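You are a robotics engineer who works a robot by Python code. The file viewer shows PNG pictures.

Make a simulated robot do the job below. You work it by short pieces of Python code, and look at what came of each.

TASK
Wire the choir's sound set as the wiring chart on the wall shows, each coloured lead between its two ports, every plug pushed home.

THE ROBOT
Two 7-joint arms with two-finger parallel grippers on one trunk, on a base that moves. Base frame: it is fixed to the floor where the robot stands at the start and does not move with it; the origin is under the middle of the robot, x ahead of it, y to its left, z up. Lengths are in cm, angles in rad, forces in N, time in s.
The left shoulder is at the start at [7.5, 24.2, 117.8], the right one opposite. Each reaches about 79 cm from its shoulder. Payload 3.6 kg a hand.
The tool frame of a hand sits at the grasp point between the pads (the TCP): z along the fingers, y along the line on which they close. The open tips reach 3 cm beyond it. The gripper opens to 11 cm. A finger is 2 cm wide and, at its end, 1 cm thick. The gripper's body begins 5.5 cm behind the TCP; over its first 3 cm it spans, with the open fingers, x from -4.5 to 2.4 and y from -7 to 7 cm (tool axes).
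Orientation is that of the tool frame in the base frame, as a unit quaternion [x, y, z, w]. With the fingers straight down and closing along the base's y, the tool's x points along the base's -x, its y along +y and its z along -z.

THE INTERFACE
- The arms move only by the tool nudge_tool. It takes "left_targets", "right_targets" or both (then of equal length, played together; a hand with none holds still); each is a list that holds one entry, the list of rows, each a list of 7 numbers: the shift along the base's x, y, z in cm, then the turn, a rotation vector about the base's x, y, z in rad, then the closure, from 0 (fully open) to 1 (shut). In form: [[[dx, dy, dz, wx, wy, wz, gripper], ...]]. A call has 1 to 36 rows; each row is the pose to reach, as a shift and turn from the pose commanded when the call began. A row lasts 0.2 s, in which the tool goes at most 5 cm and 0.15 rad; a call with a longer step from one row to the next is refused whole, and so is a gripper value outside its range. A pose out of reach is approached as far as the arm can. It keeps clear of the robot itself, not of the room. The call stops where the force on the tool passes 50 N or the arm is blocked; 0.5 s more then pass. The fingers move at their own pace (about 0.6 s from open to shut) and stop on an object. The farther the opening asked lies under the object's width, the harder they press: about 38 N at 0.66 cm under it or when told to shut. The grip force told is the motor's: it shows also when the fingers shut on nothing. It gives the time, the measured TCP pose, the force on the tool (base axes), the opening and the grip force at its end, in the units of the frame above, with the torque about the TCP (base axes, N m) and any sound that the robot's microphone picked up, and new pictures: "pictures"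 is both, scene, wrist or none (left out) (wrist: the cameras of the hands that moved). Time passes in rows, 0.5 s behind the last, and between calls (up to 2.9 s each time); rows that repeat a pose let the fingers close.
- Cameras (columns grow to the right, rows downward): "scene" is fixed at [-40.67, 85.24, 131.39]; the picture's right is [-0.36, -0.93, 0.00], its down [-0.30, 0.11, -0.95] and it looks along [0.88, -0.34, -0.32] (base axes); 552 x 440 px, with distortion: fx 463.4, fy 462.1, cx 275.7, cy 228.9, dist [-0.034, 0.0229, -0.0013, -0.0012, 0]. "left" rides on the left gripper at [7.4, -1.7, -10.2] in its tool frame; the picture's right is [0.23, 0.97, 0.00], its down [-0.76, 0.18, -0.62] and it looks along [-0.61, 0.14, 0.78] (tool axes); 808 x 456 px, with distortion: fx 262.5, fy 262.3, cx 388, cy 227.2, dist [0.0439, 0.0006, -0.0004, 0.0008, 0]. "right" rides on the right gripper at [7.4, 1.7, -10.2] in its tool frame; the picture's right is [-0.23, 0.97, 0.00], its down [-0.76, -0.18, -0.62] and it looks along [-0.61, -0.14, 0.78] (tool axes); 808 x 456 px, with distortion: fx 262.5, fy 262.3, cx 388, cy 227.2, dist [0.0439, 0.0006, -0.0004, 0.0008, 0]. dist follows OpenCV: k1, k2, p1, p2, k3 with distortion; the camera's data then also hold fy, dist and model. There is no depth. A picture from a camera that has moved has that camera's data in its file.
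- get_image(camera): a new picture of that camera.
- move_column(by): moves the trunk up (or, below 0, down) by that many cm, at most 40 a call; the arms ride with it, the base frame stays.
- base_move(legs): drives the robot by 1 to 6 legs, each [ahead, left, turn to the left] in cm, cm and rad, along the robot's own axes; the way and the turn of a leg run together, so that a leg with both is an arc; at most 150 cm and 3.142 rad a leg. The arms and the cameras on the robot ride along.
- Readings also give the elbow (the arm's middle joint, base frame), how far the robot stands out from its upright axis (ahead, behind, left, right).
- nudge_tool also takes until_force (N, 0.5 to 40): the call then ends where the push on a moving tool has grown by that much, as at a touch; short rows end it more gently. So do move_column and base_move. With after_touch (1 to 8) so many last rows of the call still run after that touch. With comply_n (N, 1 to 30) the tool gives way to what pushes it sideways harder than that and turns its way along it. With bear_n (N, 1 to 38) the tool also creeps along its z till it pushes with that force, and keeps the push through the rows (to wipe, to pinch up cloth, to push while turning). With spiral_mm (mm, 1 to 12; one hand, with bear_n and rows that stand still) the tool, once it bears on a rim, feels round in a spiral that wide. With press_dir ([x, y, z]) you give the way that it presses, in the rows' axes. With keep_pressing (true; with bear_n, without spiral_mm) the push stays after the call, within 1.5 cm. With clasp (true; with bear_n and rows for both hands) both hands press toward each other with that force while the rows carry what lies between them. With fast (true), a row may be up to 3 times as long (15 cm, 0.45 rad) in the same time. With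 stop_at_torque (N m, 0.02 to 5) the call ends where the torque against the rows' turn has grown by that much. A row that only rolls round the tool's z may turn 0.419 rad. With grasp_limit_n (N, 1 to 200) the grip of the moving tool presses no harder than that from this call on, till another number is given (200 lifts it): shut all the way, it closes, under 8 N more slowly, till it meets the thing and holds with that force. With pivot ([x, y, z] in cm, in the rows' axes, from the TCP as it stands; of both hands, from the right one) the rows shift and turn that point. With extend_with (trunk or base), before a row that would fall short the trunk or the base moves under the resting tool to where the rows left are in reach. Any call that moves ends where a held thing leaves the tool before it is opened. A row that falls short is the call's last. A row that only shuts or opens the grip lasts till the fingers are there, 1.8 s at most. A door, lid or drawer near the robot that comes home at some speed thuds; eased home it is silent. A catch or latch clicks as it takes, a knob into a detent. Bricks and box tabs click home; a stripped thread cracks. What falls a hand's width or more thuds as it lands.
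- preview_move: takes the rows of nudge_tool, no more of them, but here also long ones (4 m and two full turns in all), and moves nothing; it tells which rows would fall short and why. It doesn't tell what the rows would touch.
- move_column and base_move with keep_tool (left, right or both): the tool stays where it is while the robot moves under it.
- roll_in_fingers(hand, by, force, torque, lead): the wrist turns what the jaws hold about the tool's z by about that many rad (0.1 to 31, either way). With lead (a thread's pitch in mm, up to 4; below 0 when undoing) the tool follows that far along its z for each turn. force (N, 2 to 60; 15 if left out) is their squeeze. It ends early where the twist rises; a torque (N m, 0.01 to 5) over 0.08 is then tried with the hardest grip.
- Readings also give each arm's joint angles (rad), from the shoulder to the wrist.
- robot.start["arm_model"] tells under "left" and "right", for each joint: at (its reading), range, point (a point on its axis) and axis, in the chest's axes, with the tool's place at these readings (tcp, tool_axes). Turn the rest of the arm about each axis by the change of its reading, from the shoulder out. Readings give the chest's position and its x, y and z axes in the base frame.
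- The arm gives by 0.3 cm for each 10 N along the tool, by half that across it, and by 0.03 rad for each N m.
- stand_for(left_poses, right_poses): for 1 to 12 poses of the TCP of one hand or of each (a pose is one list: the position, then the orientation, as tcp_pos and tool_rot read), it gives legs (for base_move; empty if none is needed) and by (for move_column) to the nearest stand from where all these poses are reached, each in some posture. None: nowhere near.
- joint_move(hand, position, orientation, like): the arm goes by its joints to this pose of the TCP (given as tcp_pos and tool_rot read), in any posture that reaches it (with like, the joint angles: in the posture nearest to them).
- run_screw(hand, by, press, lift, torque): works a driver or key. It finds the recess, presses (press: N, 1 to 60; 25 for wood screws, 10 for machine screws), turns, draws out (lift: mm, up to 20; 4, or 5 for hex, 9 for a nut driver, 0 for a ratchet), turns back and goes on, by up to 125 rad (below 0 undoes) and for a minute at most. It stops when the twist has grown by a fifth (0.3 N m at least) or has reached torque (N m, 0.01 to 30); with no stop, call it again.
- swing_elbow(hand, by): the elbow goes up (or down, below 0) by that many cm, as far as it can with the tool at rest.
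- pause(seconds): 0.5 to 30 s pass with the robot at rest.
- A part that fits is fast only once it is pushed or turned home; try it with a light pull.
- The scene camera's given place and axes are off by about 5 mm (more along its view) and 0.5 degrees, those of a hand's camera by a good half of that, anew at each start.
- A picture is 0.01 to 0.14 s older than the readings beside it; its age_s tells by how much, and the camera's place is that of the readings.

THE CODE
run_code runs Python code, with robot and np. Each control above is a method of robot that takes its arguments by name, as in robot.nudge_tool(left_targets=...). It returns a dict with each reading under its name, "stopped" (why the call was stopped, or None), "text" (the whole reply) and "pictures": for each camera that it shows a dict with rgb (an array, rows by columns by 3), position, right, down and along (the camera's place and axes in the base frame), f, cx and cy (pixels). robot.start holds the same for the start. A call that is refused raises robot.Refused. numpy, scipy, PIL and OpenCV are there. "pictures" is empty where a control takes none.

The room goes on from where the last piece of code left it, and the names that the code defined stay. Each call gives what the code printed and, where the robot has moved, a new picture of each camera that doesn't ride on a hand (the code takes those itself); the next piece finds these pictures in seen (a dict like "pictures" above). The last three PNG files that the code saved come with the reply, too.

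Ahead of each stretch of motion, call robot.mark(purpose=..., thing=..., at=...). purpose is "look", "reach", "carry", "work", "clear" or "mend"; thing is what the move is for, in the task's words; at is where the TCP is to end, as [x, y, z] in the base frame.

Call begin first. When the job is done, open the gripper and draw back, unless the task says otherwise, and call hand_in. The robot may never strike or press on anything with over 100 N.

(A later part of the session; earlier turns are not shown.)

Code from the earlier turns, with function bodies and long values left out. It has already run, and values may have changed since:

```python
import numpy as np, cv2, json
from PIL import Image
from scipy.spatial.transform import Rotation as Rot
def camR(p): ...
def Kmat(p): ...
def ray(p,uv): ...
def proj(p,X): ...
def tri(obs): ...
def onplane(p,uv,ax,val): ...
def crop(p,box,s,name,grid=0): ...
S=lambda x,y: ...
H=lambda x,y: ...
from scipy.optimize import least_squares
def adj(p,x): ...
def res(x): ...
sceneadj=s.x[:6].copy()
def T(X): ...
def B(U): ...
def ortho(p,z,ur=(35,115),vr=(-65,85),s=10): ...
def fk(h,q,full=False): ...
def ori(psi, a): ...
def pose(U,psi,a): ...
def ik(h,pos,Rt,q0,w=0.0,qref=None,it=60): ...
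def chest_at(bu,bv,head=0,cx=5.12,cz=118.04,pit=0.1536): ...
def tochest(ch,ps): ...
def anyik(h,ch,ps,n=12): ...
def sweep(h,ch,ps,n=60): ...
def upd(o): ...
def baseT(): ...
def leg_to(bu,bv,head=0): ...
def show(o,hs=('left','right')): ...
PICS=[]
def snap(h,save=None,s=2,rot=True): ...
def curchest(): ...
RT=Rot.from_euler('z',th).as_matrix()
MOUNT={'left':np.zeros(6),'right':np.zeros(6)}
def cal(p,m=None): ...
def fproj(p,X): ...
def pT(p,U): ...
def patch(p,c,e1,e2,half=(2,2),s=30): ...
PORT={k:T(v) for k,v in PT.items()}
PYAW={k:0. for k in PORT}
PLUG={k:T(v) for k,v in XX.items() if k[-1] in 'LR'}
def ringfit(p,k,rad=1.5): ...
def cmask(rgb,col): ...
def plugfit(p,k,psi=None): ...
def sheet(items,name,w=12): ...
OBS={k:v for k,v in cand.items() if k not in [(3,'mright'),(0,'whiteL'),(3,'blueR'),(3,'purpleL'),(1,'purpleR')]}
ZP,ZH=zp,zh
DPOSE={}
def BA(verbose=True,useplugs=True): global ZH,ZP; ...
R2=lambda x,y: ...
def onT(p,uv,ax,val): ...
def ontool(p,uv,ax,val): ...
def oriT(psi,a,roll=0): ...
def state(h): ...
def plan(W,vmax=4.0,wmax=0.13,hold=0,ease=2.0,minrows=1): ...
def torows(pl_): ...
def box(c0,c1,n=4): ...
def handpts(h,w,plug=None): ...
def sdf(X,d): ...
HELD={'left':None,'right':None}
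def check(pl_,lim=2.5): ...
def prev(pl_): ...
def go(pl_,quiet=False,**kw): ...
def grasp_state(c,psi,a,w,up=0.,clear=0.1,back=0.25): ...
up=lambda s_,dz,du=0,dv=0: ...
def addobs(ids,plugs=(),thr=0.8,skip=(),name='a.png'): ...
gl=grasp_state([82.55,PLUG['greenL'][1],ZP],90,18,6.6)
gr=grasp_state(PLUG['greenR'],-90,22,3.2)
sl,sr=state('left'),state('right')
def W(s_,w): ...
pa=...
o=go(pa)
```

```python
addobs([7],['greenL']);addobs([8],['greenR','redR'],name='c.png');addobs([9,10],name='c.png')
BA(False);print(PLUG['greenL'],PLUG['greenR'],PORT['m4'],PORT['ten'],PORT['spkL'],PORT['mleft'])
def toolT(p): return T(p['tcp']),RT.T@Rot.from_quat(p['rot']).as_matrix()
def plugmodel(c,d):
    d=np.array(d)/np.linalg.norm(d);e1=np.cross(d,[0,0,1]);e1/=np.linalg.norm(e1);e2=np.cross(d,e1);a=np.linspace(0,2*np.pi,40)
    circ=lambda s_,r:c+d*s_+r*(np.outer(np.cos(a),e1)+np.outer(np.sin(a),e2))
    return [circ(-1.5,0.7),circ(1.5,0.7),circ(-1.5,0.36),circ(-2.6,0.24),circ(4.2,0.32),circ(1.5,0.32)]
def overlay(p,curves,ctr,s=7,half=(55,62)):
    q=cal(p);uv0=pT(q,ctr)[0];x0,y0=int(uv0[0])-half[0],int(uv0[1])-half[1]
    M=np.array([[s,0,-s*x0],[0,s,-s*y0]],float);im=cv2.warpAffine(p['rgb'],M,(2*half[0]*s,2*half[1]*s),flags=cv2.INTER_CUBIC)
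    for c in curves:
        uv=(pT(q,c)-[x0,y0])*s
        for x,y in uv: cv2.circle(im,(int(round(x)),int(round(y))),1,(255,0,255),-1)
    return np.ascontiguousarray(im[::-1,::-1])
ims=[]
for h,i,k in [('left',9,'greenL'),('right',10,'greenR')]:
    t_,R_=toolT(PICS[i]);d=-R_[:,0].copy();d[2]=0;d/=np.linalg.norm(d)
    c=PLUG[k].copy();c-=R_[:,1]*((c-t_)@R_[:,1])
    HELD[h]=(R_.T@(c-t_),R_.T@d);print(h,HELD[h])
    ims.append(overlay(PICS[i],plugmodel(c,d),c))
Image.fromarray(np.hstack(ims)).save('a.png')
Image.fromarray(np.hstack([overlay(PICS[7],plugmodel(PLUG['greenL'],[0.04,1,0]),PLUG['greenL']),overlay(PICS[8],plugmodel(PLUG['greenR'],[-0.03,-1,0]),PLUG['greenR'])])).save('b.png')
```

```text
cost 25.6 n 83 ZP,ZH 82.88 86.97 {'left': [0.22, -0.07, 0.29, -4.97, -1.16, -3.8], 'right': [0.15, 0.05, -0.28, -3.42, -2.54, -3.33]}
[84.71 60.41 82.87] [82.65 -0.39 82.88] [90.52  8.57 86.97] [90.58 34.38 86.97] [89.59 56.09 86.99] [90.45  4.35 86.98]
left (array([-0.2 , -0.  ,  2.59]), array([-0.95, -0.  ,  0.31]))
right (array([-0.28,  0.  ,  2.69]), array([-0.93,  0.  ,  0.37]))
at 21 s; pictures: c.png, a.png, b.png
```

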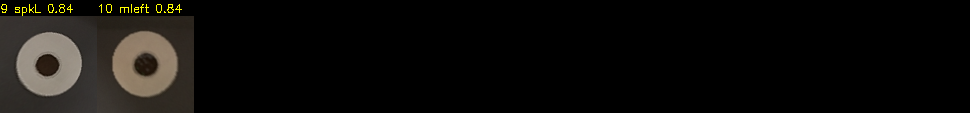

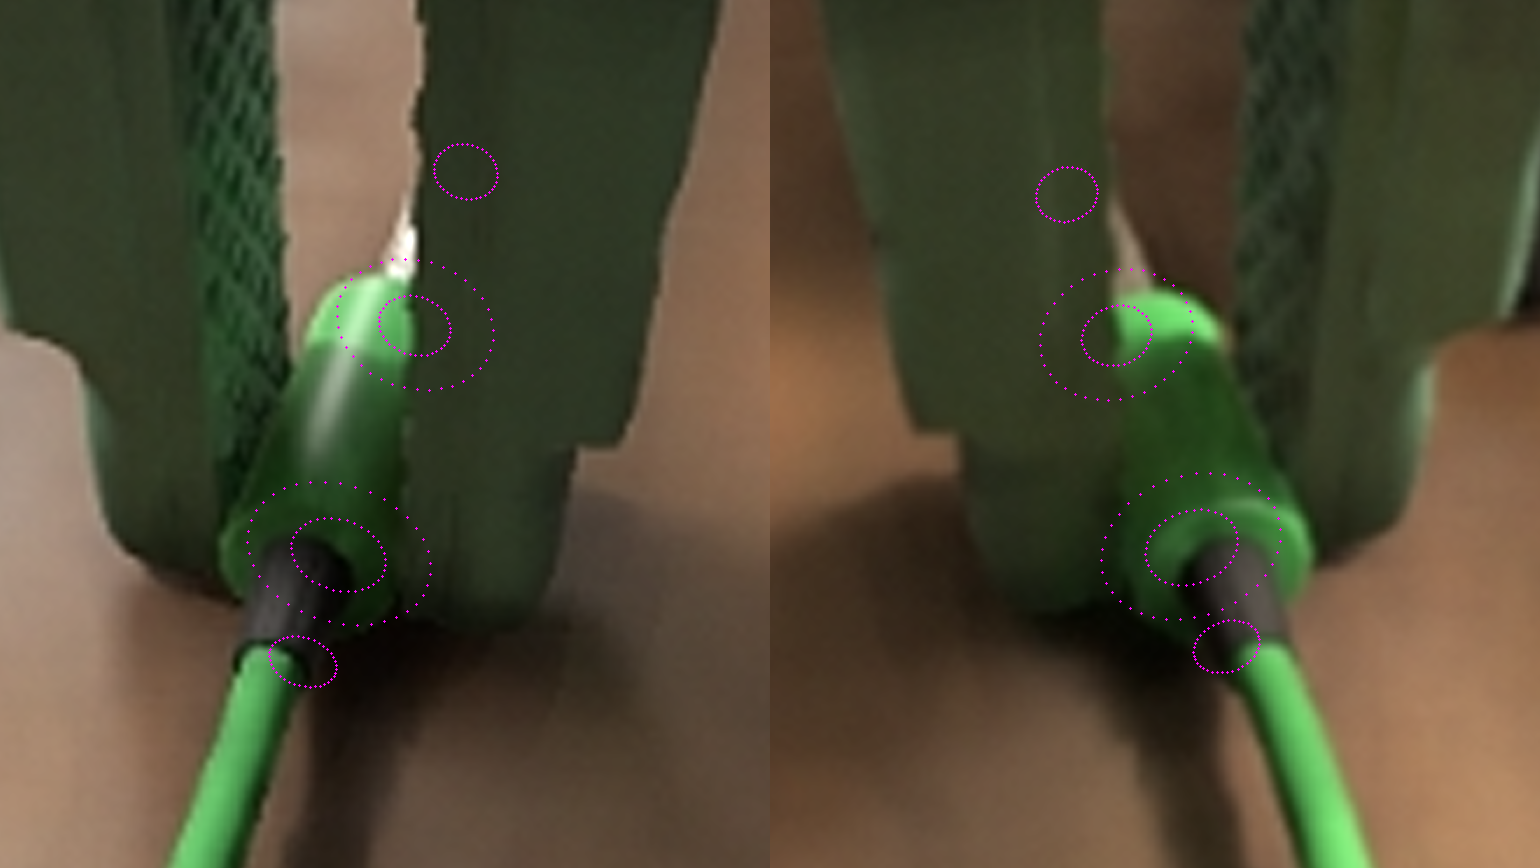

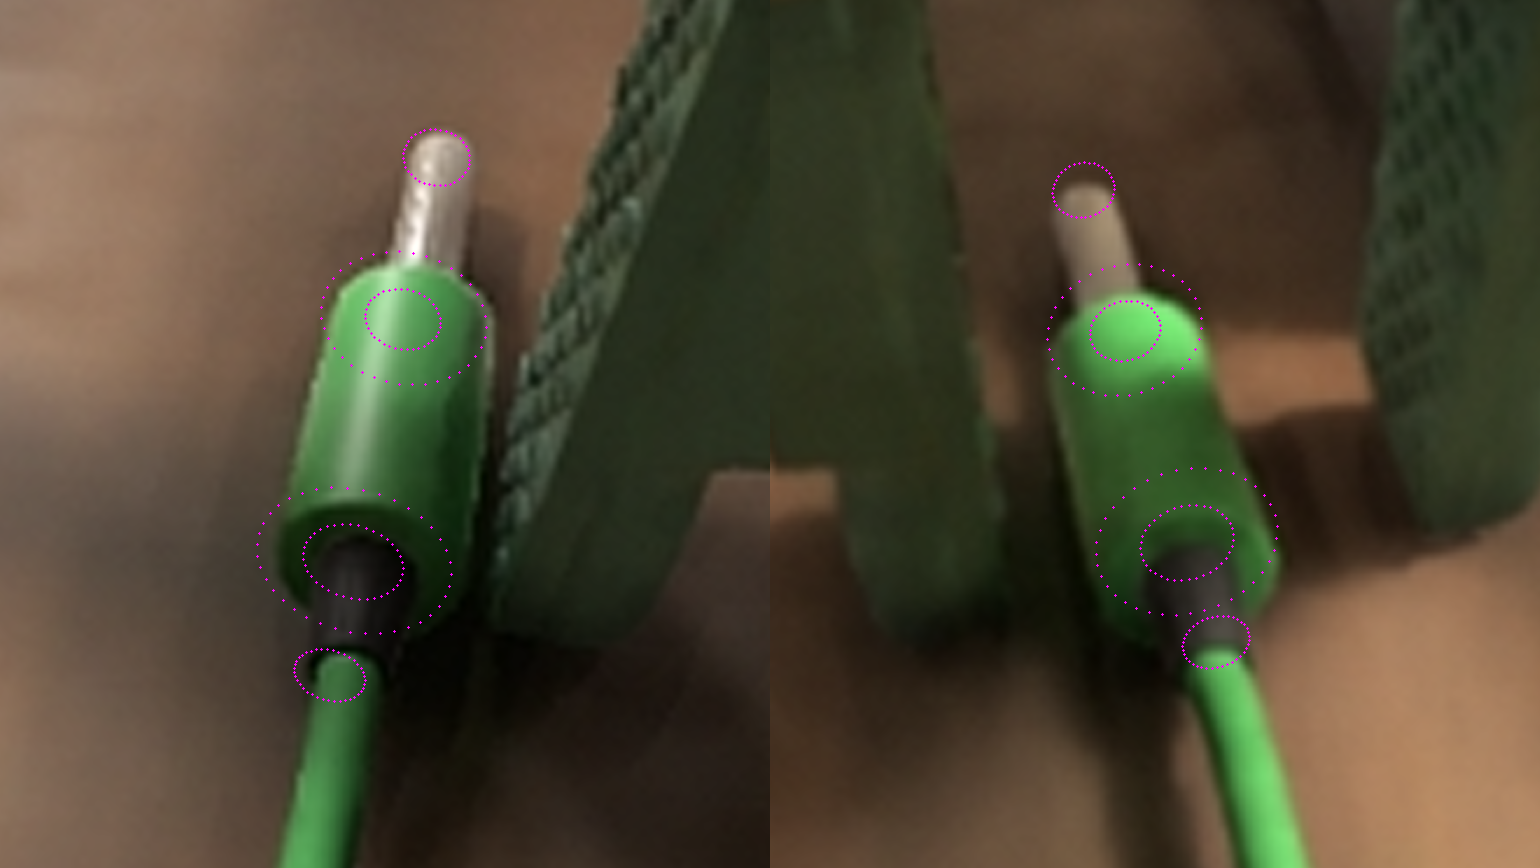

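```python
for p in PICS:
    R=Rot.from_quat(p['rot']).as_matrix()
    print(p['id'],p['h'],np.round(R.T@(p['position']-p['tcp']),2).tolist(),np.round(R.T@p['along'],4).tolist(),np.round(R.T@p['right'],4).tolist(),p['age_s'])
print([k for k in OBS if k[0]>=5])
BA(True)
for i in range(2):
    r=robot.get_image(camera='left');print(r['pictures']['left']['position'],r['pictures']['left']['along'].tolist(),[k for k in r if k!='pictures'])
```

```text
0 left [7.38, -1.87, -10.28] [-0.6078, 0.1412, 0.7814] [0.2276, 0.9737, 0.001] 0.032
1 right [7.37, 1.75, -10.06] [-0.6053, -0.1403, 0.7836] [-0.2257, 0.9742, 0.0] 0.018
2 left [7.55, -1.74, -10.23] [-0.6064, 0.1413, 0.7825] [0.2274, 0.9737, 0.0005] 0.035
3 right [7.24, 1.74, -10.32] [-0.6066, -0.1412, 0.7825] [-0.2268, 0.974, 0.0001] 0.021
4 left [7.46, -1.6, -10.4] [-0.6084, 0.1419, 0.7809] [0.2284, 0.9736, 0.001] 0.024
5 left [7.42, -1.47, -9.97] [-0.6085, 0.1427, 0.7806] [0.2286, 0.9736, 0.0002] 0.024
6 right [7.33, 1.74, -10.09] [-0.6084, -0.142, 0.7808] [-0.2262, 0.974, 0.0009] 0.043
7 left [7.36, -1.62, -10.4] [-0.606, 0.1428, 0.7826] [0.2298, 0.9733, 0.0003] 0.039
8 right [7.32, 1.74, -10.09] [-0.6071, -0.1447, 0.7814] [-0.2279, 0.9737, 0.0033] 0.025
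9 left [7.52, -1.56, -10.33] [-0.6047, 0.1409, 0.7838] [0.2268, 0.974, -0.0001] 0.02
10 right [7.39, 1.7, -10.21] [-0.6071, -0.1435, 0.7816] [-0.227, 0.9739, 0.0025] 0.039
[(5, 'spkL'), (5, 'greenL'), (6, 'mleft'), (6, 'mright'), (6, 'mmon'), (6, 'mrec'), (6, 'mtape'), (6, 'greenR'), (6, 'redR'), (7, 'spkL'), (8, 'mleft'), (8, 'greenR'), (8, 'redR'), (9, 'spkL'), (10, 'mleft')]
cost 25.6 n 83 ZP,ZH 82.88 86.97 {'left': [0.22, -0.07, 0.29, -4.97, -1.16, -3.8], 'right': [0.15, 0.05, -0.28, -3.42, -2.54, -3.33]}
0 left 0.1 [0.01 0.02 0.   1.33 0.03 0.45]
1 right 0.13 [ 0.02 -0.01  0.01 -0.07 -1.47 -0.05]
2 left 0.11 [ 0.    0.01  0.01  0.19 -0.89  0.08]
3 right 0.15 [-0.05  0.   -0.02  0.34  2.14  0.05]
4 left 0.17 [ 0.02 -0.02 -0.02 -0.82 -0.31 -0.43]
5 left 0.13 [ 0.04  0.03  0.04  0.53 -0.37 -0.18]
6 right 0.1 [-0.04 -0.05  0.01 -0.33  0.07 -1.11]
7 left 0.06 [ 0.01 -0.05 -0.11 -0.74  0.1  -0.13]
8 right 0.23 [ 0.01 -0.    0.02 -0.4   0.48  0.69]
9 left 0.04 [-0.04  0.02  0.02  0.28  0.15  0.36]
10 right 0.03 [ 0.02  0.05 -0.    0.2  -0.06  0.38]
alto [90.62 39.2  86.97] 1
bass [90.58 29.56 86.97] 2
blueL [52.84 62.83 82.87] 3
blueR [52.09  2.03 82.88] 1
greenL [84.71 60.41 82.87] 5
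greenR [82.65 -0.39 82.88] 2
m1 [90.58 21.48 86.96] 3
m2 [90.56 17.17 86.97] 3
m3 [90.54 12.88 86.97] 3
m4 [90.52  8.57 86.97] 3
mleft [90.45  4.35 86.98] 4
mmon [90.42 -4.33 86.97] 1
mon [ 79.54 -30.34  86.97] 1
mrec [90.41 -8.64 86.97] 1
mright [90.43 -0.07 86.97] 1
mtape [ 90.34 -12.67  86.97] 1
orangeL [57.25 57.04 82.88] 2
orangeR [ 57.15 -27.92  82.88] 2
pinkL [63.39 25.19 82.89] 4
pinkR [ 60.28 -35.56  82.88] 2
purpleL [54.88 21.04 82.88] 1
purpleR [ 54.69 -47.57  82.88] 1
recin [64.16 -5.01 86.97] 2
recout [ 63.58 -11.01  86.97] 2
redL [75.61 66.19 82.88] 4
redR [75.46  5.47 82.85] 5
sop [90.64 44.   86.97] 1
spkL [89.59 56.09 86.99] 4
tealL [71.82 66.8  82.88] 4
tealR [71.64  6.07 82.88] 3
ten [90.58 34.38 86.97] 1
whiteL [49.65 42.96 82.88] 1
whiteR [ 49.61 -41.89  82.88] 2
yellowL [67.52 67.05 82.89] 4
yellowR [67.81  6.21 82.89] 3
[58.18 78.06 92.78] [-0.4521, 0.6953, -0.5586] ['stopped', 'text', 'taken']
[58.18 78.06 92.78] [-0.4521, 0.6953, -0.5586] ['stopped', 'text', 'taken']
at 21 s; pictures: none, as the robot has not moved
```

```python
import time
NOM={}
for h,sg in [('left',-1),('right',1)]:
    Rs=[Rot.from_quat(p['rot']).inv()*Rot.from_matrix(camR(p).T) for p in PICS if p['h']==h]
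    NOM[h]=(np.array([7.4,1.72*sg,-10.2]),Rot.concatenate(Rs).mean())
def toolest(p):
    if 'tT' not in p:
        t0,r0=NOM[p['h']];Ra=Rot.from_quat(p['rot']);Rb=Rot.from_matrix(camR(p).T)*r0.inv();R=Rot.concatenate([Ra,Rb]).mean()
        t=0.6*p['tcp']+0.4*(p['position']-R.apply(t0)); p['tT']=T(t);p['RT']=RT.T@R.as_matrix()
    return p['tT'],p['RT']
def toolT(p,d=None):
    t,R=toolest(p);d=DPOSE.get(p['id'],np.zeros(6)) if d is None else d
    return t+d[:3],Rot.from_rotvec(d[3:]).as_matrix()@R
def camtool(h,m=None):
    m=MOUNT[h] if m is None else m;t0,r0=NOM[h];return t0+m[:3],(Rot.from_rotvec(m[3:])*r0).as_matrix()
def cal(p,m=None,d=None):
    if p['h']=='scene': return adj(p,sceneadj)
    t,R=toolT(p,d);tc,Rc=camtool(p['h'],m);q=dict(p);q['position']=RT@(t+R@tc);A=RT@R@Rc
    q['right'],q['down'],q['along']=A.T;return q
DPOSE.clear()
def ringfit(p,k,c0=None):
    q=cal(p);y=np.radians(PYAW[k]);e1=np.array([np.sin(y),-np.cos(y),0]);e2=np.array([0,0,-1.]);c=PORT[k].copy() if c0 is None else np.array(c0,float)
    uv=pT(q,c)[0]
    if not(8<uv[0]<p['rgb'].shape[1]-8 and 8<uv[1]<p['rgb'].shape[0]-8): return None
    s=25;im,A,Bb=patch(q,c,e1,e2,(2.4,2.4),s);g=cv2.GaussianBlur(im.min(2).astype('f4'),(0,0),1.5)
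    r=np.hypot(*np.meshgrid(np.arange(-33,34)/s,np.arange(-33,34)/s));t=cv2.GaussianBlur(((r<1.08)&(r>0.38)).astype('f4'),(0,0),2)
    m=cv2.matchTemplate(g,t,cv2.TM_CCOEFF_NORMED);j,i=np.unravel_index(m.argmax(),m.shape);x=np.array([(i+33)/s-2.4,(j+33)/s-2.4,1.08])
    an=np.linspace(0,2*np.pi,60,endpoint=False);rr=np.arange(0.7,1.46,0.02)
    for _ in range(2):
        X=x[0]+np.outer(np.cos(an),rr);Y=x[1]+np.outer(np.sin(an),rr)
        pr=cv2.remap(g,((X+2.4)*s).astype('f4'),((Y+2.4)*s).astype('f4'),cv2.INTER_LINEAR);d=-np.gradient(pr,axis=1);d=np.clip(d-0.5*d.max(1,keepdims=True),0,None)
        re=(d*rr).sum(1)/(d.sum(1)+1e-6);con=pr[:,0]-pr[:,-1];ok=con>0.5*np.percentile(con,80)
        if ok.sum()<15: return None
        ex=(x[0]+re*np.cos(an))[ok];ey=(x[1]+re*np.sin(an))[ok]
        f=lambda x:np.r_[np.hypot(ex-x[0],ey-x[1])-x[2],(x[2]-1.09)*0.5]
        x=least_squares(f,x,loss='cauchy',f_scale=0.04).x
    inl=(np.abs(f(x)[:-1])<0.09).sum()/60
    c=c+e1*x[0]+e2*x[1];im=np.ascontiguousarray(patch(q,c,e1,e2,(1.6,1.6),30)[0]);cv2.circle(im,(48,48),int(round(x[2]*30)),(255,0,255),1)
    return pT(q,c)[0],min(inl,float(m.max())+0.25),c,im,x[2]
SYM={'left':[(R2(439,227),R2(1217,331)),(R2(591,249),R2(1008,307))],'right':[(R2(498,368),R2(1224,260)),(R2(688,342),R2(1079,283))]}
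AX={'left':R2(822,566),'right':R2(863,576)}
def refine_blob(p,uv):
    x,y=int(round(uv[0])),int(round(uv[1]));g=p['rgb'][y-14:y+15,x-14:x+15].astype(float).sum(2);m=(g<0.55*np.median(np.r_[g[0],g[-1],g[:,0],g[:,-1]])).astype('u1')
    cs,_=cv2.findContours(m,cv2.RETR_EXTERNAL,cv2.CHAIN_APPROX_NONE);M=cv2.moments(cv2.convexHull(np.vstack(cs)));return (x-14+M['m10']/M['m00'],y-14+M['m01']/M['m00'])
SYM={h:[tuple(refine_blob(PICS[2 if h=='left' else 3],u) for u in pr) for pr in v] for h,v in SYM.items()};print(SYM)
def nray(uv): 
    n=cv2.undistortPoints(np.array([[uv]],float),Kmat(PICS[0]),np.array(PICS[0]['dist'],float)).ravel();return np.array([n[0],n[1],1.])
SYMn={h:[(nray(a),nray(b)) for a,b in v] for h,v in SYM.items()}
ROWS=[['m1','m2','m3','m4','mleft','mright','mmon','mrec','mtape'],['sop','alto','ten','bass']]
from scipy.sparse import lil_matrix
def BA(verbose=False):
    global ZP,ZH
    keys=sorted({k for _,k in OBS}); ids=sorted({i for i,_ in OBS})
    get=lambda k:(PORT[k] if k in PORT else PLUG[k])
    x0=np.r_[MOUNT['left'],MOUNT['right'],ZP,ZH,np.array([get(k) for k in keys]).ravel(),np.concatenate([DPOSE.get(i,np.zeros(6)) for i in ids])]
    n=14+3*len(keys); ki={k:i for i,k in enumerate(keys)}
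    by={i:[k for (j,k) in OBS if j==i] for i in ids}
    def res(x,det=False):
        X=x[14:n].reshape(-1,3);r=[];D={}
        for a,i in enumerate(ids):
            p=PICS[i];d=x[n+6*a:n+6*a+6];q=cal(p,x[0:6] if p['h']=='left' else x[6:12],d)
            ks=by[i];Xk=X[[ki[k] for k in ks]];e=pT(q,Xk)-np.array([OBS[(i,k)] for k in ks]);dist=np.linalg.norm(Xk-T(q['position']),axis=1)
            sg=np.array([np.hypot(0.15,4/dd) if k in PORT else np.hypot(0.3,15/dd) for k,dd in zip(ks,dist)])
            r+=list((e/sg[:,None]).ravel())+list(d[:3]/0.065)+list(d[3:]/0.001);D[i]=(np.sqrt((e**2).mean()),d)
        for k in keys: r.append((X[ki[k],2]-(x[13] if k in PORT else x[12]))/0.015)
        for row in ROWS:
            Y=X[[ki[k] for k in row],:2];r+=list((Y[:-2]-2*Y[1:-1]+Y[2:]).ravel()/0.01)
        for h,m in [('left',x[0:6]),('right',x[6:12])]:
            tc,Rc=camtool(h,m)
            for a,b in SYMn[h]:
                pa_,pb=[tc+(Rc@v)*(2.4-tc[0])/(Rc@v)[0] for v in (a,b)];r+=[(pa_[1]+pb[1])/2/0.03]
        r+=list(x[0:3]/0.2)+list(x[3:6]/0.004)+list(x[6:9]/0.2)+list(x[9:12]/0.004)+[(x[12]-82.72)/0.08]
        return D if det else np.array(r)
    s=least_squares(res,x0,loss='soft_l1',f_scale=2,x_scale='jac',max_nfev=15)
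    MOUNT['left']=s.x[:6];MOUNT['right']=s.x[6:12];ZP,ZH=s.x[12:14]
    for k in keys: (PORT if k in PORT else PLUG)[k]=s.x[14+3*ki[k]:17+3*ki[k]].copy()
    D=res(s.x,True)
    for i in ids: DPOSE[i]=D[i][1]
    print('cost',round(s.cost,1),'n',len(OBS),'ZP,ZH',round(ZP,2),round(ZH,2),{h:np.round(m*[1,1,1,1000,1000,1000],2).tolist() for h,m in MOUNT.items()})
    if verbose:
        for i in ids: print(i,PICS[i]['h'],round(D[i][0],2),D[i][1]*[1,1,1,1000,1000,1000])
        for k in keys: print(k,get(k),sum(1 for j,kk in OBS if kk==k),end='; ')
for k in list(OBS):
    if k[1] in PORT or k==(8,'greenR'): OBS.pop(k)
addobs(range(11),thr=0.6,skip=[(3,'mright')])
for p in PICS:
    for k in ['m1','spkL','mleft']:
        if (p['id'],k) in OBS: print(p['id'],k,round(ringfit(p,k)[4],3),end='; ')
```

```text
{'left': [((587.7815198618307, 341.7556131260794), (199.0814814814815, 289.4745098039216)), ((511.5780998389694, 330.4074074074074), (303.23193277310924, 301.89915966386553))], 'right': [((558.3657927590511, 271.3739076154807), (195.7139208173691, 324.8441890166028)), ((462.56908665105385, 284.135831381733), (267.8364779874214, 313.52830188679246))]}
1 m1 1.061; 2 m1 1.044; 3 m1 1.097; 3 mleft 1.047; 4 spkL 1.061; 5 spkL 1.041; 6 mleft 1.053; 7 spkL 1.048; 8 mleft 1.058; 9 spkL 1.054; 10 mleft 1.065;
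at 21 s; pictures: a.png
```

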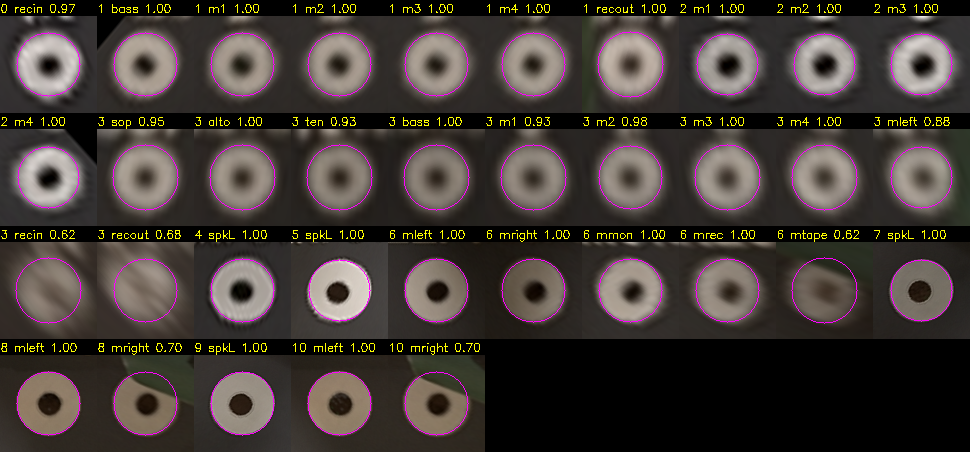

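```python
t0=time.time();BA(True);print('\n',time.time()-t0)
def setheld(h,p,k,shift=0):
    t_,R_=toolT(p);d=-R_[:,0].copy();d[2]=0;d/=np.linalg.norm(d)
    c=PLUG[k].copy()+d*shift;c[2]=ZP;c-=R_[:,1]*((c-t_)@R_[:,1])
    dd=R_.T@d;dd[1]=0
    HELD[h]=(R_.T@(c-t_),dd/np.linalg.norm(dd));print(h,HELD[h])
def heldview(h,p,extra=()):
    t_,R_=toolT(p);c=t_+R_@HELD[h][0];d=R_@HELD[h][1]
    return overlay(p,plugmodel(c,d)+list(extra),c+d*0.8,6,(64,70))
setheld('left',PICS[9],'greenL');setheld('right',PICS[10],'greenR')
Image.fromarray(np.hstack([heldview('left',PICS[9]),heldview('right',PICS[10])])).save('a.png')
Image.fromarray(np.hstack([overlay(PICS[7],plugmodel(PLUG['greenL'],[0.04,1,0]),PLUG['greenL']),overlay(PICS[8],plugmodel(PLUG['greenR'],[-0.03,-1,0]),PLUG['greenR'])])).save('b.png')
```

```text
cost 25.5 n 83 ZP,ZH 82.88 86.97 {'left': [0.2, -0.1, 0.29, -5.27, -1.4, -3.04], 'right': [0.11, 0.09, -0.25, -3.66, -2.23, -3.48]}
0 left 0.1 [ 0.05  0.03  0.03  0.4  -0.38  0.11]
1 right 0.13 [ 0.    0.01 -0.01  0.12 -0.35  0.37]
2 left 0.13 [-0.02  0.    0.01 -0.27 -0.29 -0.39]
3 right 0.16 [-0.04  0.05  0.01  0.47  0.38 -0.46]
4 left 0.13 [-0.01 -0.03  0.02 -0.24 -0.03  0.32]
5 left 0.31 [-0.1  -0.01 -0.03  0.01  0.18 -0.05]
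6 right 0.07 [-0.1  -0.06  0.01  0.16  0.12 -0.48]
7 left 0.05 [-0.02 -0.03 -0.05  0.05  0.08 -0.06]
8 right 0.35 [-0.06 -0.04  0.    0.04  0.19  0.17]
9 left 0.03 [-0.04  0.01 -0.02  0.02  0.03 -0.02]
10 right 0.05 [ 0.    0.01 -0.01  0.05  0.03 -0.04]
alto [90.61 39.19 86.97] 1; bass [90.58 29.57 86.97] 2; blueL [52.92 62.83 82.88] 3; blueR [52.1   2.05 82.88] 1; greenL [84.71 60.38 82.88] 5; greenR [82.65 -0.37 82.88] 1; m1 [90.58 21.48 86.97] 3; m2 [90.56 17.18 86.97] 3; m3 [90.53 12.89 86.97] 3; m4 [90.51  8.59 86.97] 3; mleft [90.48  4.29 86.97] 4; mmon [90.44 -4.33 86.97] 1; mrec [90.42 -8.65 86.97] 1; mright [90.46 -0.02 86.98] 3; mtape [ 90.4  -12.96  86.97] 1; orangeL [57.3  57.04 82.88] 2; orangeR [ 57.16 -27.9   82.88] 2; pinkL [63.39 25.21 82.89] 4; pinkR [ 60.29 -35.55  82.88] 2; purpleL [54.91 21.07 82.88] 1; purpleR [ 54.68 -47.53  82.88] 1; recin [64.17 -4.95 86.97] 2; recout [ 63.55 -10.98  86.97] 2; redL [75.64 66.15 82.88] 4; redR [75.45  5.46 82.88] 5; sop [90.63 43.99 86.97] 1; spkL [89.66 56.09 86.98] 4; tealL [71.86 66.77 82.88] 4; tealR [71.64  6.08 82.88] 3; ten [90.6  34.38 86.97] 1; whiteL [49.7  42.97 82.88] 1; whiteR [ 49.61 -41.86  82.88] 2; yellowL [67.57 67.03 82.88] 4; yellowR [67.82  6.24 82.88] 3; 
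 6.116071701049805
left (array([-0.23,  0.  ,  2.6 ]), array([-0.95,  0.  ,  0.31]))
right (array([-0.27, -0.  ,  2.68]), array([-0.93,  0.  ,  0.37]))
at 21 s; pictures: a.png, b.png
```

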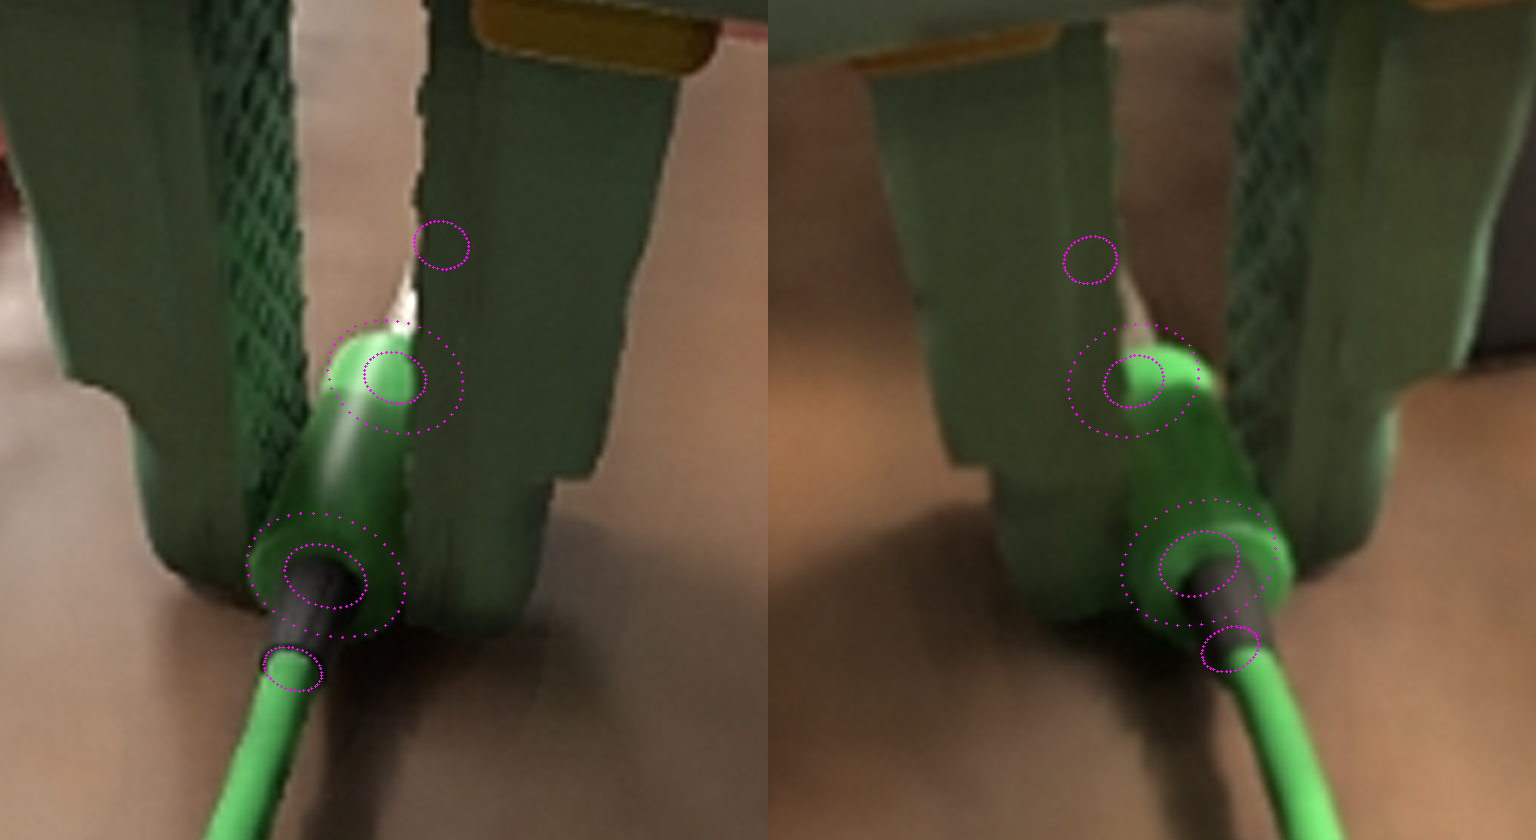

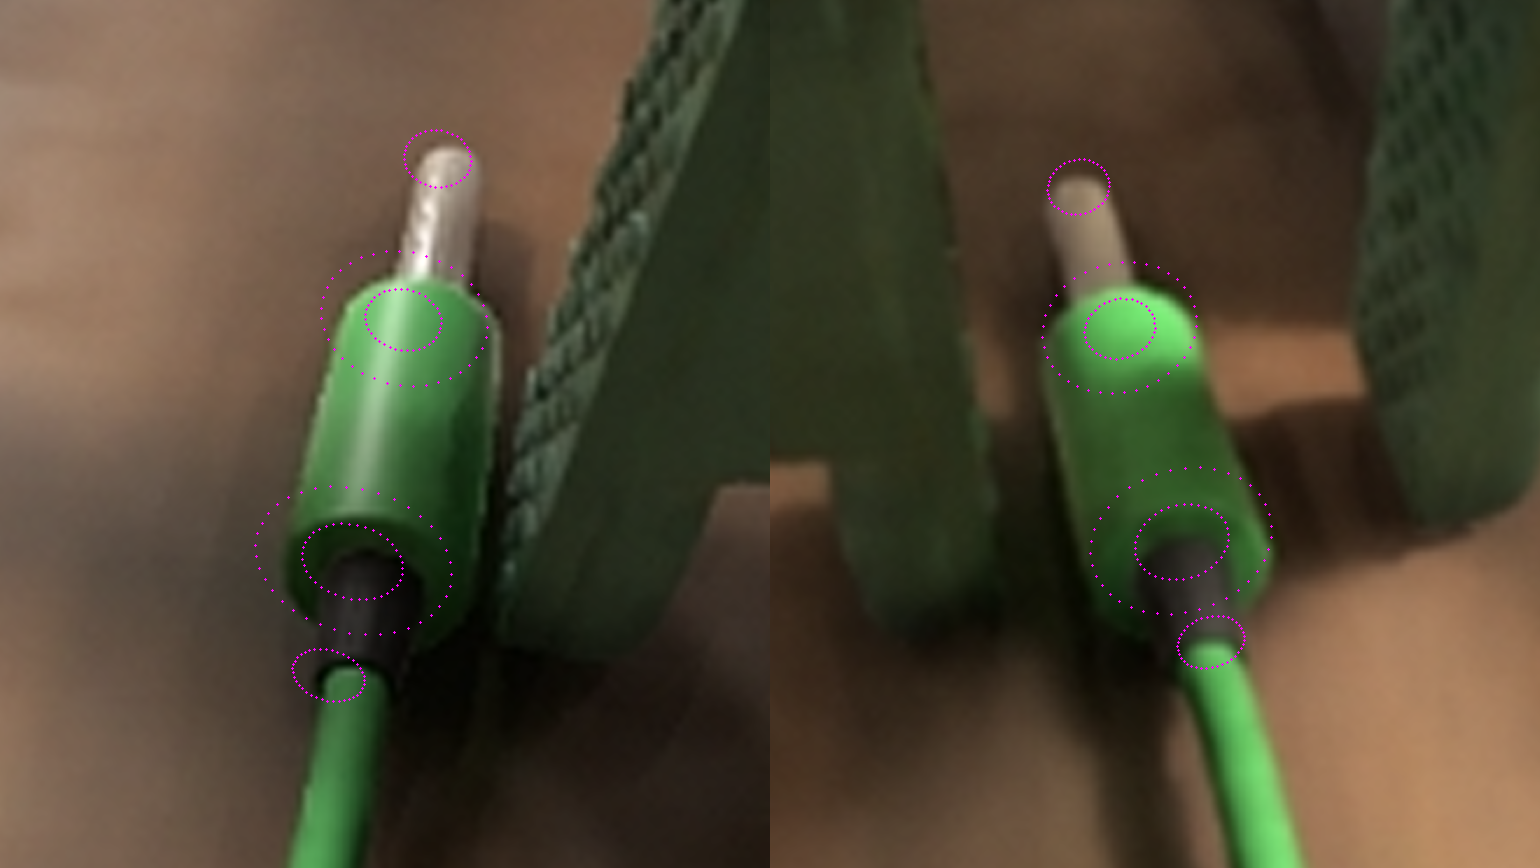

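```python
ZA=82.68
def setheld(h,p,k,shift=0,dy=0):
    t_,R_=toolT(p);d=-R_[:,0].copy();d[2]=0;d/=np.linalg.norm(d)
    c=PLUG[k].copy()+d*shift;c[2]=ZA;c-=R_[:,1]*((c-t_)@R_[:,1]-dy)
    dd=R_.T@d;dd[1]=0
    HELD[h]=(R_.T@(c-t_),dd/np.linalg.norm(dd));print(h,HELD[h])
setheld('left',PICS[9],'greenL');setheld('right',PICS[10],'greenR')
Image.fromarray(np.hstack([heldview('left',PICS[9]),heldview('right',PICS[10])])).save('a.png')
TIP=4.4
PYAW.update({k:-0.35 for k in ROWS[0]+ROWS[1]});PYAW.update(recin=-5.3,recout=-5.3,spkL=-4.7)
def port_state(h,k,gap,dz=0,dv=0,w=0):
    c,d=HELD[h];a=np.degrees(np.arctan2(d[2],-d[0]));psi=PYAW[k];R=oriT(psi,a)
    n=np.array([np.cos(np.radians(psi)),np.sin(np.radians(psi)),0]);l=np.array([-n[1],n[0],0])
    return np.r_[PORT[k]-n*(gap+TIP)+l*dv+[0,0,dz]-R.apply(c),psi,a,0,w]
sl,sr=state('left'),state('right')
tl,tr=port_state('left','ten',1.5),port_state('right','m4',1.5);print(tl,tr)
pl2=plan({'left':[up(sl,5,-1,-2.5),[79.5,46,94,50,18,0,0],up(tl,1.5,-1.5,1.5)+[0,0,0,6,0,0,0],tl],
          'right':[up(sr,5,0,1.2),[80.5,6.5,95,-50,22,0,0],up(tr,1.5,-1.5,0)+[0,0,0,-6,0,0,0],tr]})
prev(pl2)
```

```text
left (array([-0.17, -0.  ,  2.79]), array([-0.95,  0.  ,  0.31]))
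right (array([-0.19, -0.  ,  2.87]), array([-0.93,  0.  ,  0.37]))
[83.68 34.42 89.57 -0.35 17.89  0.    0.  ] [83.35  8.63 89.56 -0.35 21.95  0.    0.  ]
rows 18 {('left', 'body', 'spkL'): (1.2, 0), ('left', 'fing', 'table'): (1.0, 0), ('left', 'plug', 'rcv'): (1.3, 17), ('left', 'plug', 'table'): (1.6, 0), ('right', 'body', 'mix'): (1.4, 0), ('right', 'body', 'rec'): (0.9, 0), ('right', 'fing', 'rec'): (2.3, 0), ('right', 'fing', 'table'): (1.0, 0), ('right', 'plug', 'mix'): (1.2, 17), ('right', 'plug', 'table'): (1.6, 0), 'hands': (11.8, 10)}
every row is in reach
at 21 s; pictures: scene, a.png
```

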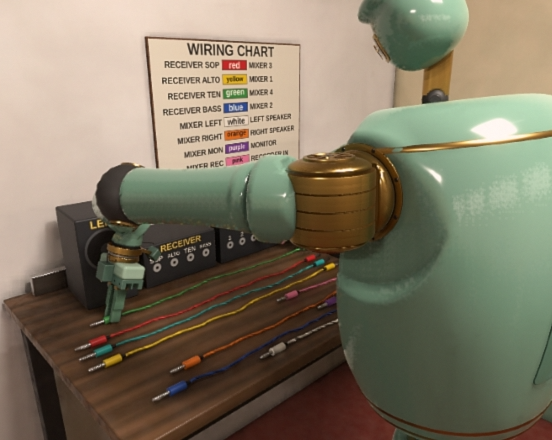

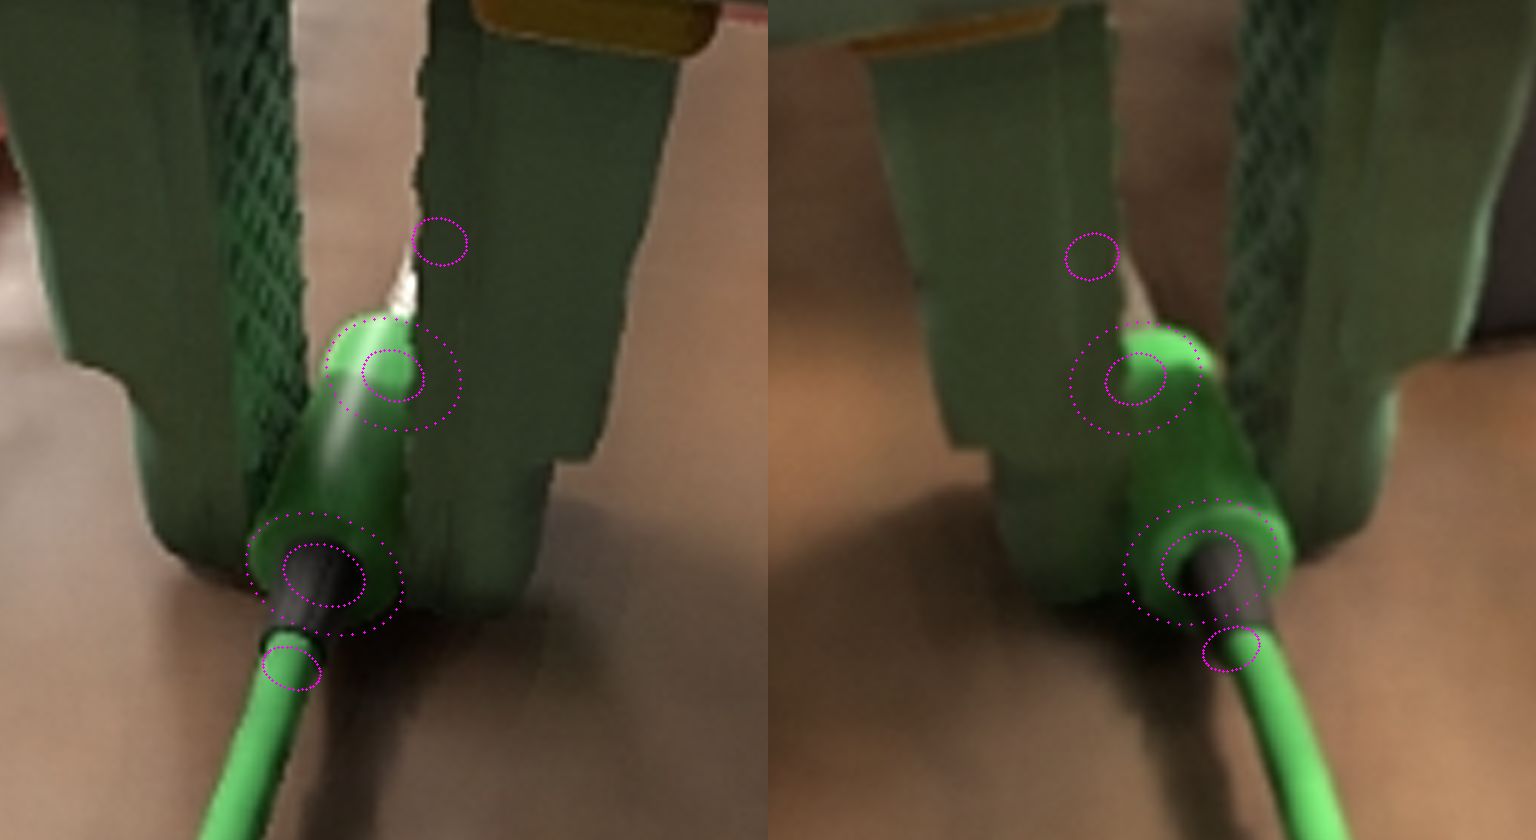

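```python
HELD['left'][0][1]=0.03;HELD['right'][0][1]=-0.1
robot.mark(purpose='carry',thing='green lead to RECEIVER TEN and MIXER 4',at=list(map(float,B(tl[:3]))))
go(pl2)
pL=snap('left','a.png');pR=snap('right','b.png')
addobs([pL['id'],pR['id']],thr=0.5,name='c.png')
```

```text
t 25.1 stopped: None
left T [83.77 34.26 89.61] psi,tilt,roll [-0.21 17.64 -0.39] F [-0.03  1.21  0.7 ] w 1.23 ff 38.0 q [ 1.75  0.1  -1.98  1.13 -1.99  1.23 -2.39] el [ 60.47  55.07 117.36]
right T [83.37  8.68 89.49] psi,tilt,roll [-0.43 21.92  0.32] F [ 0.38 -0.38 -0.1 ] w 1.22 ff 38.1 q [ 1.84  0.59 -2.1   1.48 -2.06  1.04 -2.38] el [ 56.75  -8.89 119.28]
at 25 s; pictures: scene, a.png, b.png, c.png
```

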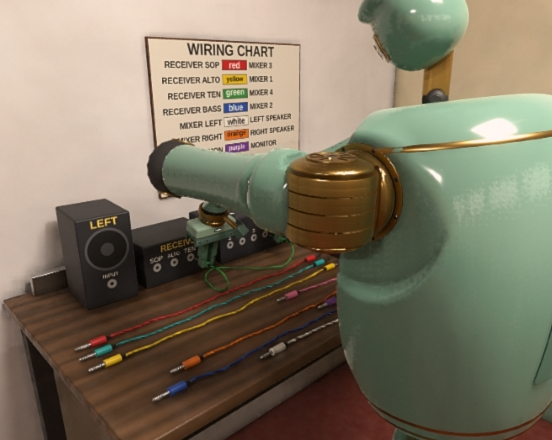

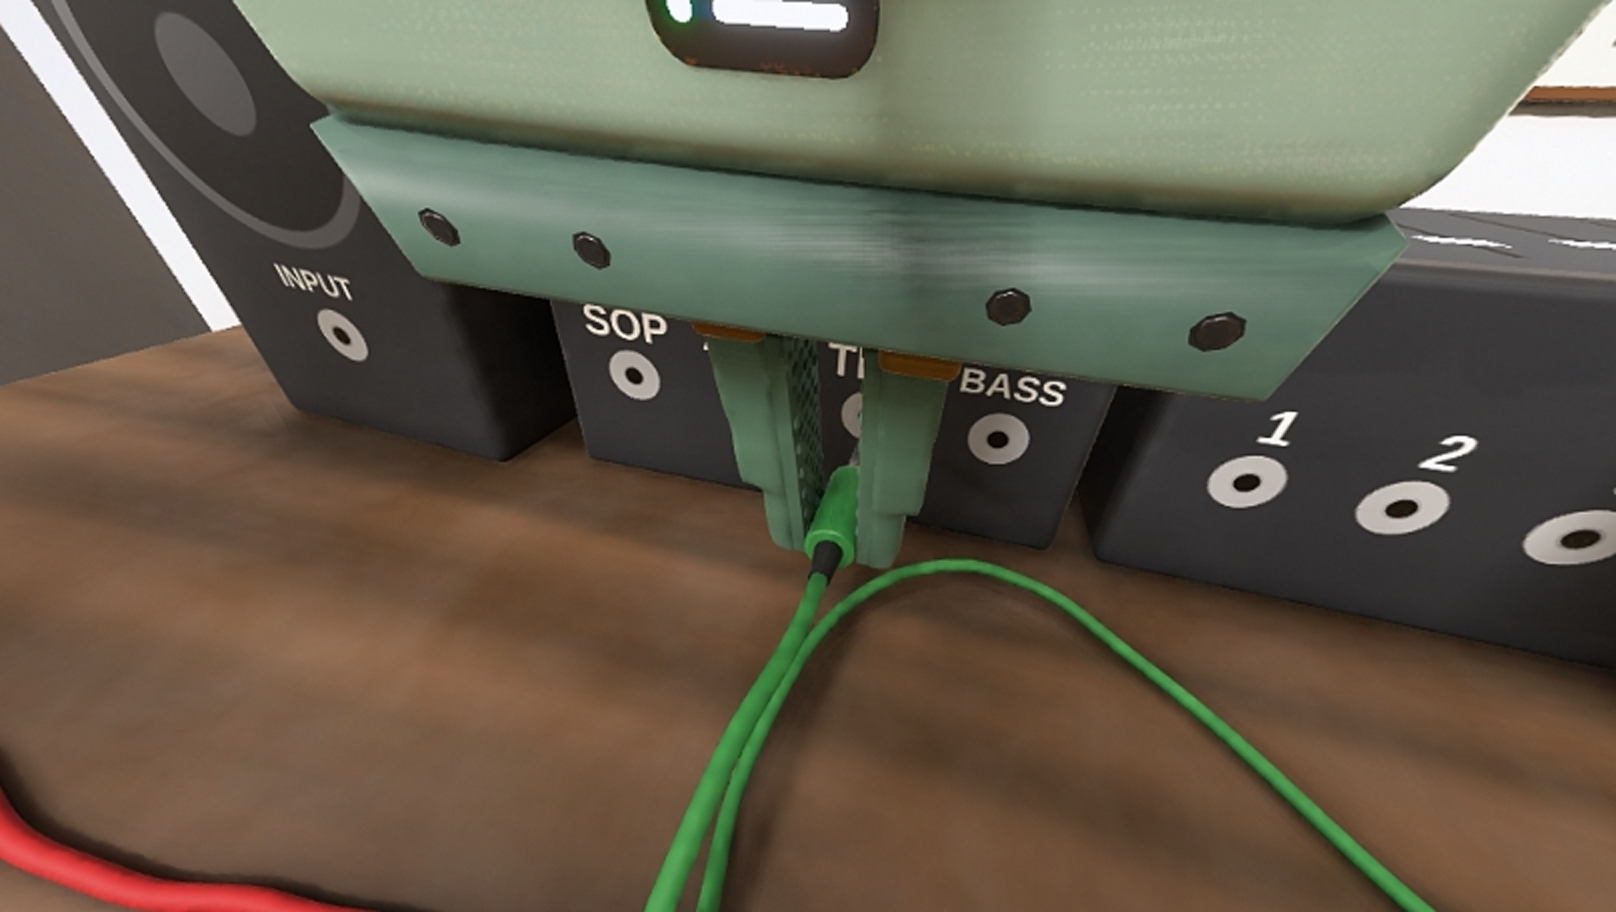

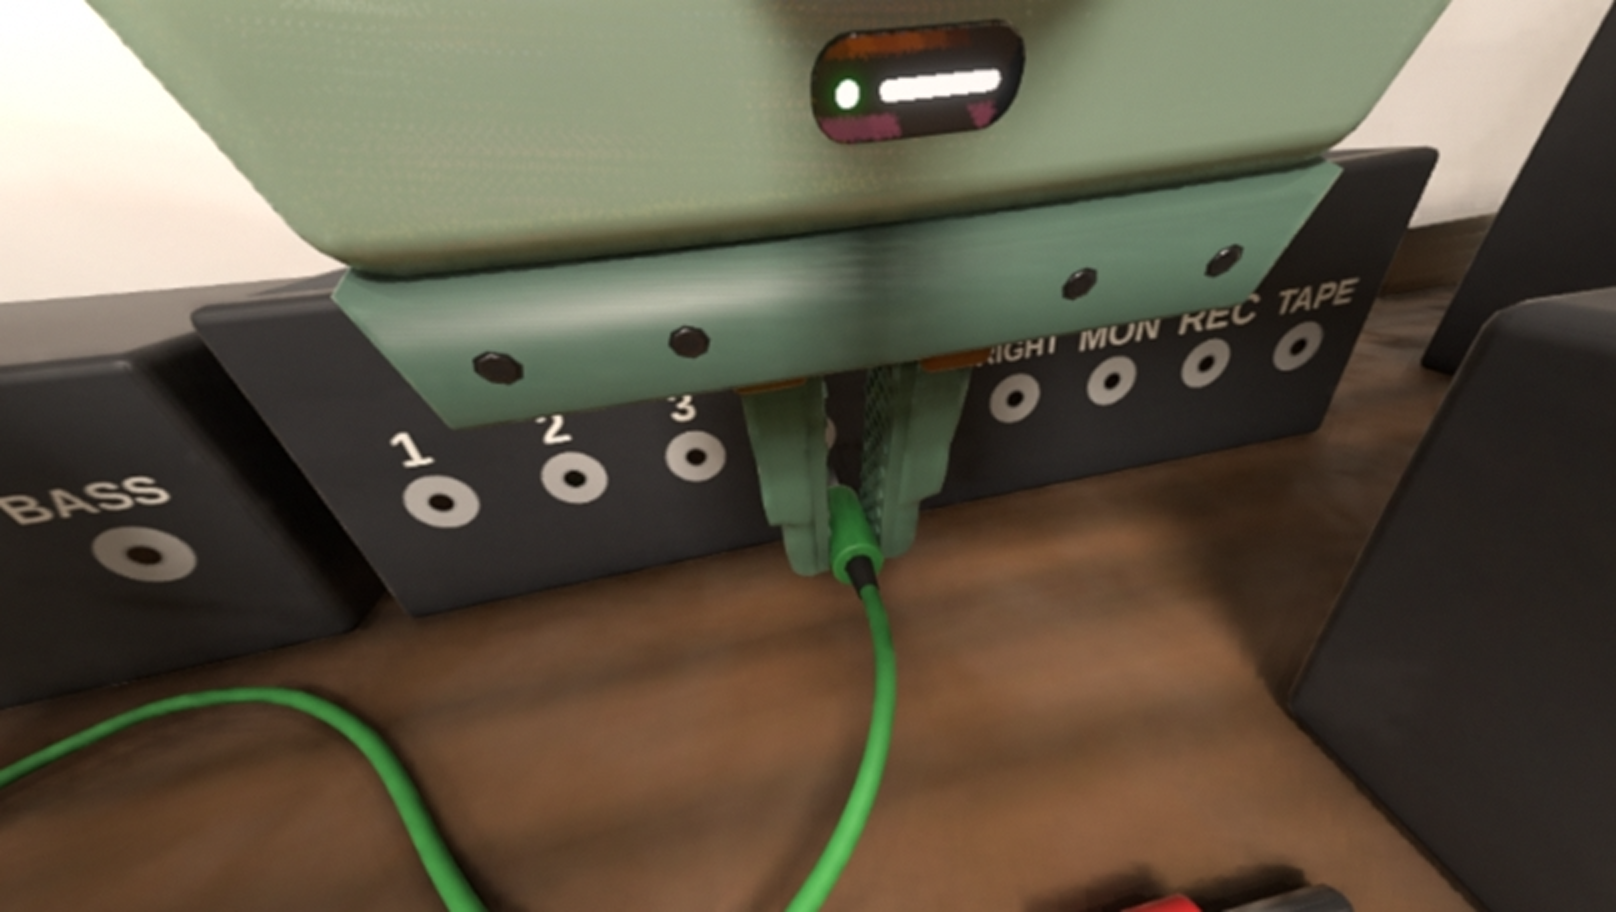

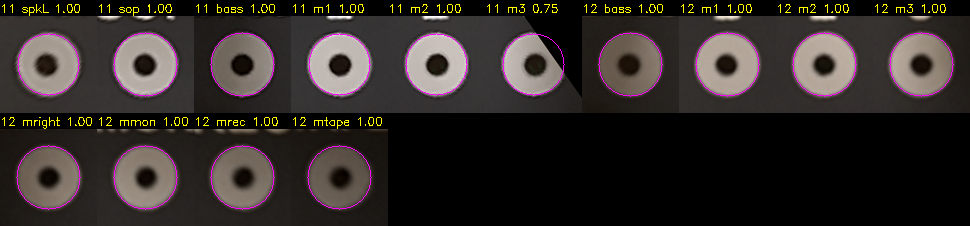

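```python
BA()
print({k:PORT[k] for k in ['ten','m4','sop','bass','m1','mtape']})
def aim(h,p,k):
    t_,R_=toolT(p);c=t_+R_@HELD[h][0];d=R_@HELD[h][1];tip=c+TIP*d
    y=np.radians(PYAW[k]);n=np.array([np.cos(y),np.sin(y),0]);l=np.array([-n[1],n[0],0]);e=PORT[k]-tip
    print(h,k,'gap %.2f  left %.2f  up %.2f'%(e@n,e@l,e[2]),'yaw %.2f pitch %.2f'%(np.degrees(np.arctan2(d[1],d[0]))-PYAW[k],np.degrees(np.arcsin(d[2]))))
    return t_,R_
def portcurve(k):
    y=np.radians(PYAW[k]);l=np.array([-np.sin(y),np.cos(y),0]);a=np.linspace(0,2*np.pi,40)
    return [PORT[k]+r*(np.outer(np.cos(a),l)+np.outer(np.sin(a),[0,0,1])) for r in (1.05,0.35)]
for row in ROWS:
    d=PORT[row[0]]-PORT[row[-1]]
    for k in row: PYAW[k]=float(np.degrees(np.arctan2(-d[0],d[1])))
print(PYAW)
aim('left',pL,'ten');aim('right',pR,'m4')
Image.fromarray(np.hstack([heldview('left',pL,portcurve('ten')),heldview('right',pR,portcurve('m4'))])).save('a.png')
```

```text
cost 27.4 n 97 ZP,ZH 82.87 86.96 {'left': [0.24, -0.14, 0.25, -5.72, -2.13, -2.95], 'right': [0.11, 0.12, -0.24, -4.19, -2.0, -2.65]}
{'ten': array([90.65, 34.4 , 86.96]), 'm4': array([90.55,  8.6 , 86.96]), 'sop': array([90.68, 44.02, 86.97]), 'bass': array([90.64, 29.6 , 86.96]), 'm1': array([90.6 , 21.49, 86.96]), 'mtape': array([ 90.45, -12.9 ,  86.97])}
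{'spkL': -4.7, 'sop': -0.15801292908087347, 'alto': -0.15801292908087347, 'ten': -0.15801292908087347, 'bass': -0.15801292908087347, 'm1': -0.260481110316399, 'm2': -0.260481110316399, 'm3': -0.260481110316399, 'm4': -0.260481110316399, 'mleft': -0.260481110316399, 'mright': -0.260481110316399, 'mmon': -0.260481110316399, 'mrec': -0.260481110316399, 'mtape': -0.260481110316399, 'recin': -5.3, 'recout': -5.3, 'spkR': -20, 'mon': 0}
left ten gap 1.60  left 0.22  up -0.04 yaw -0.12 pitch -0.23
right m4 gap 1.58  left 0.15  up 0.10 yaw -0.05 pitch -0.03
at 25 s; pictures: a.png
```

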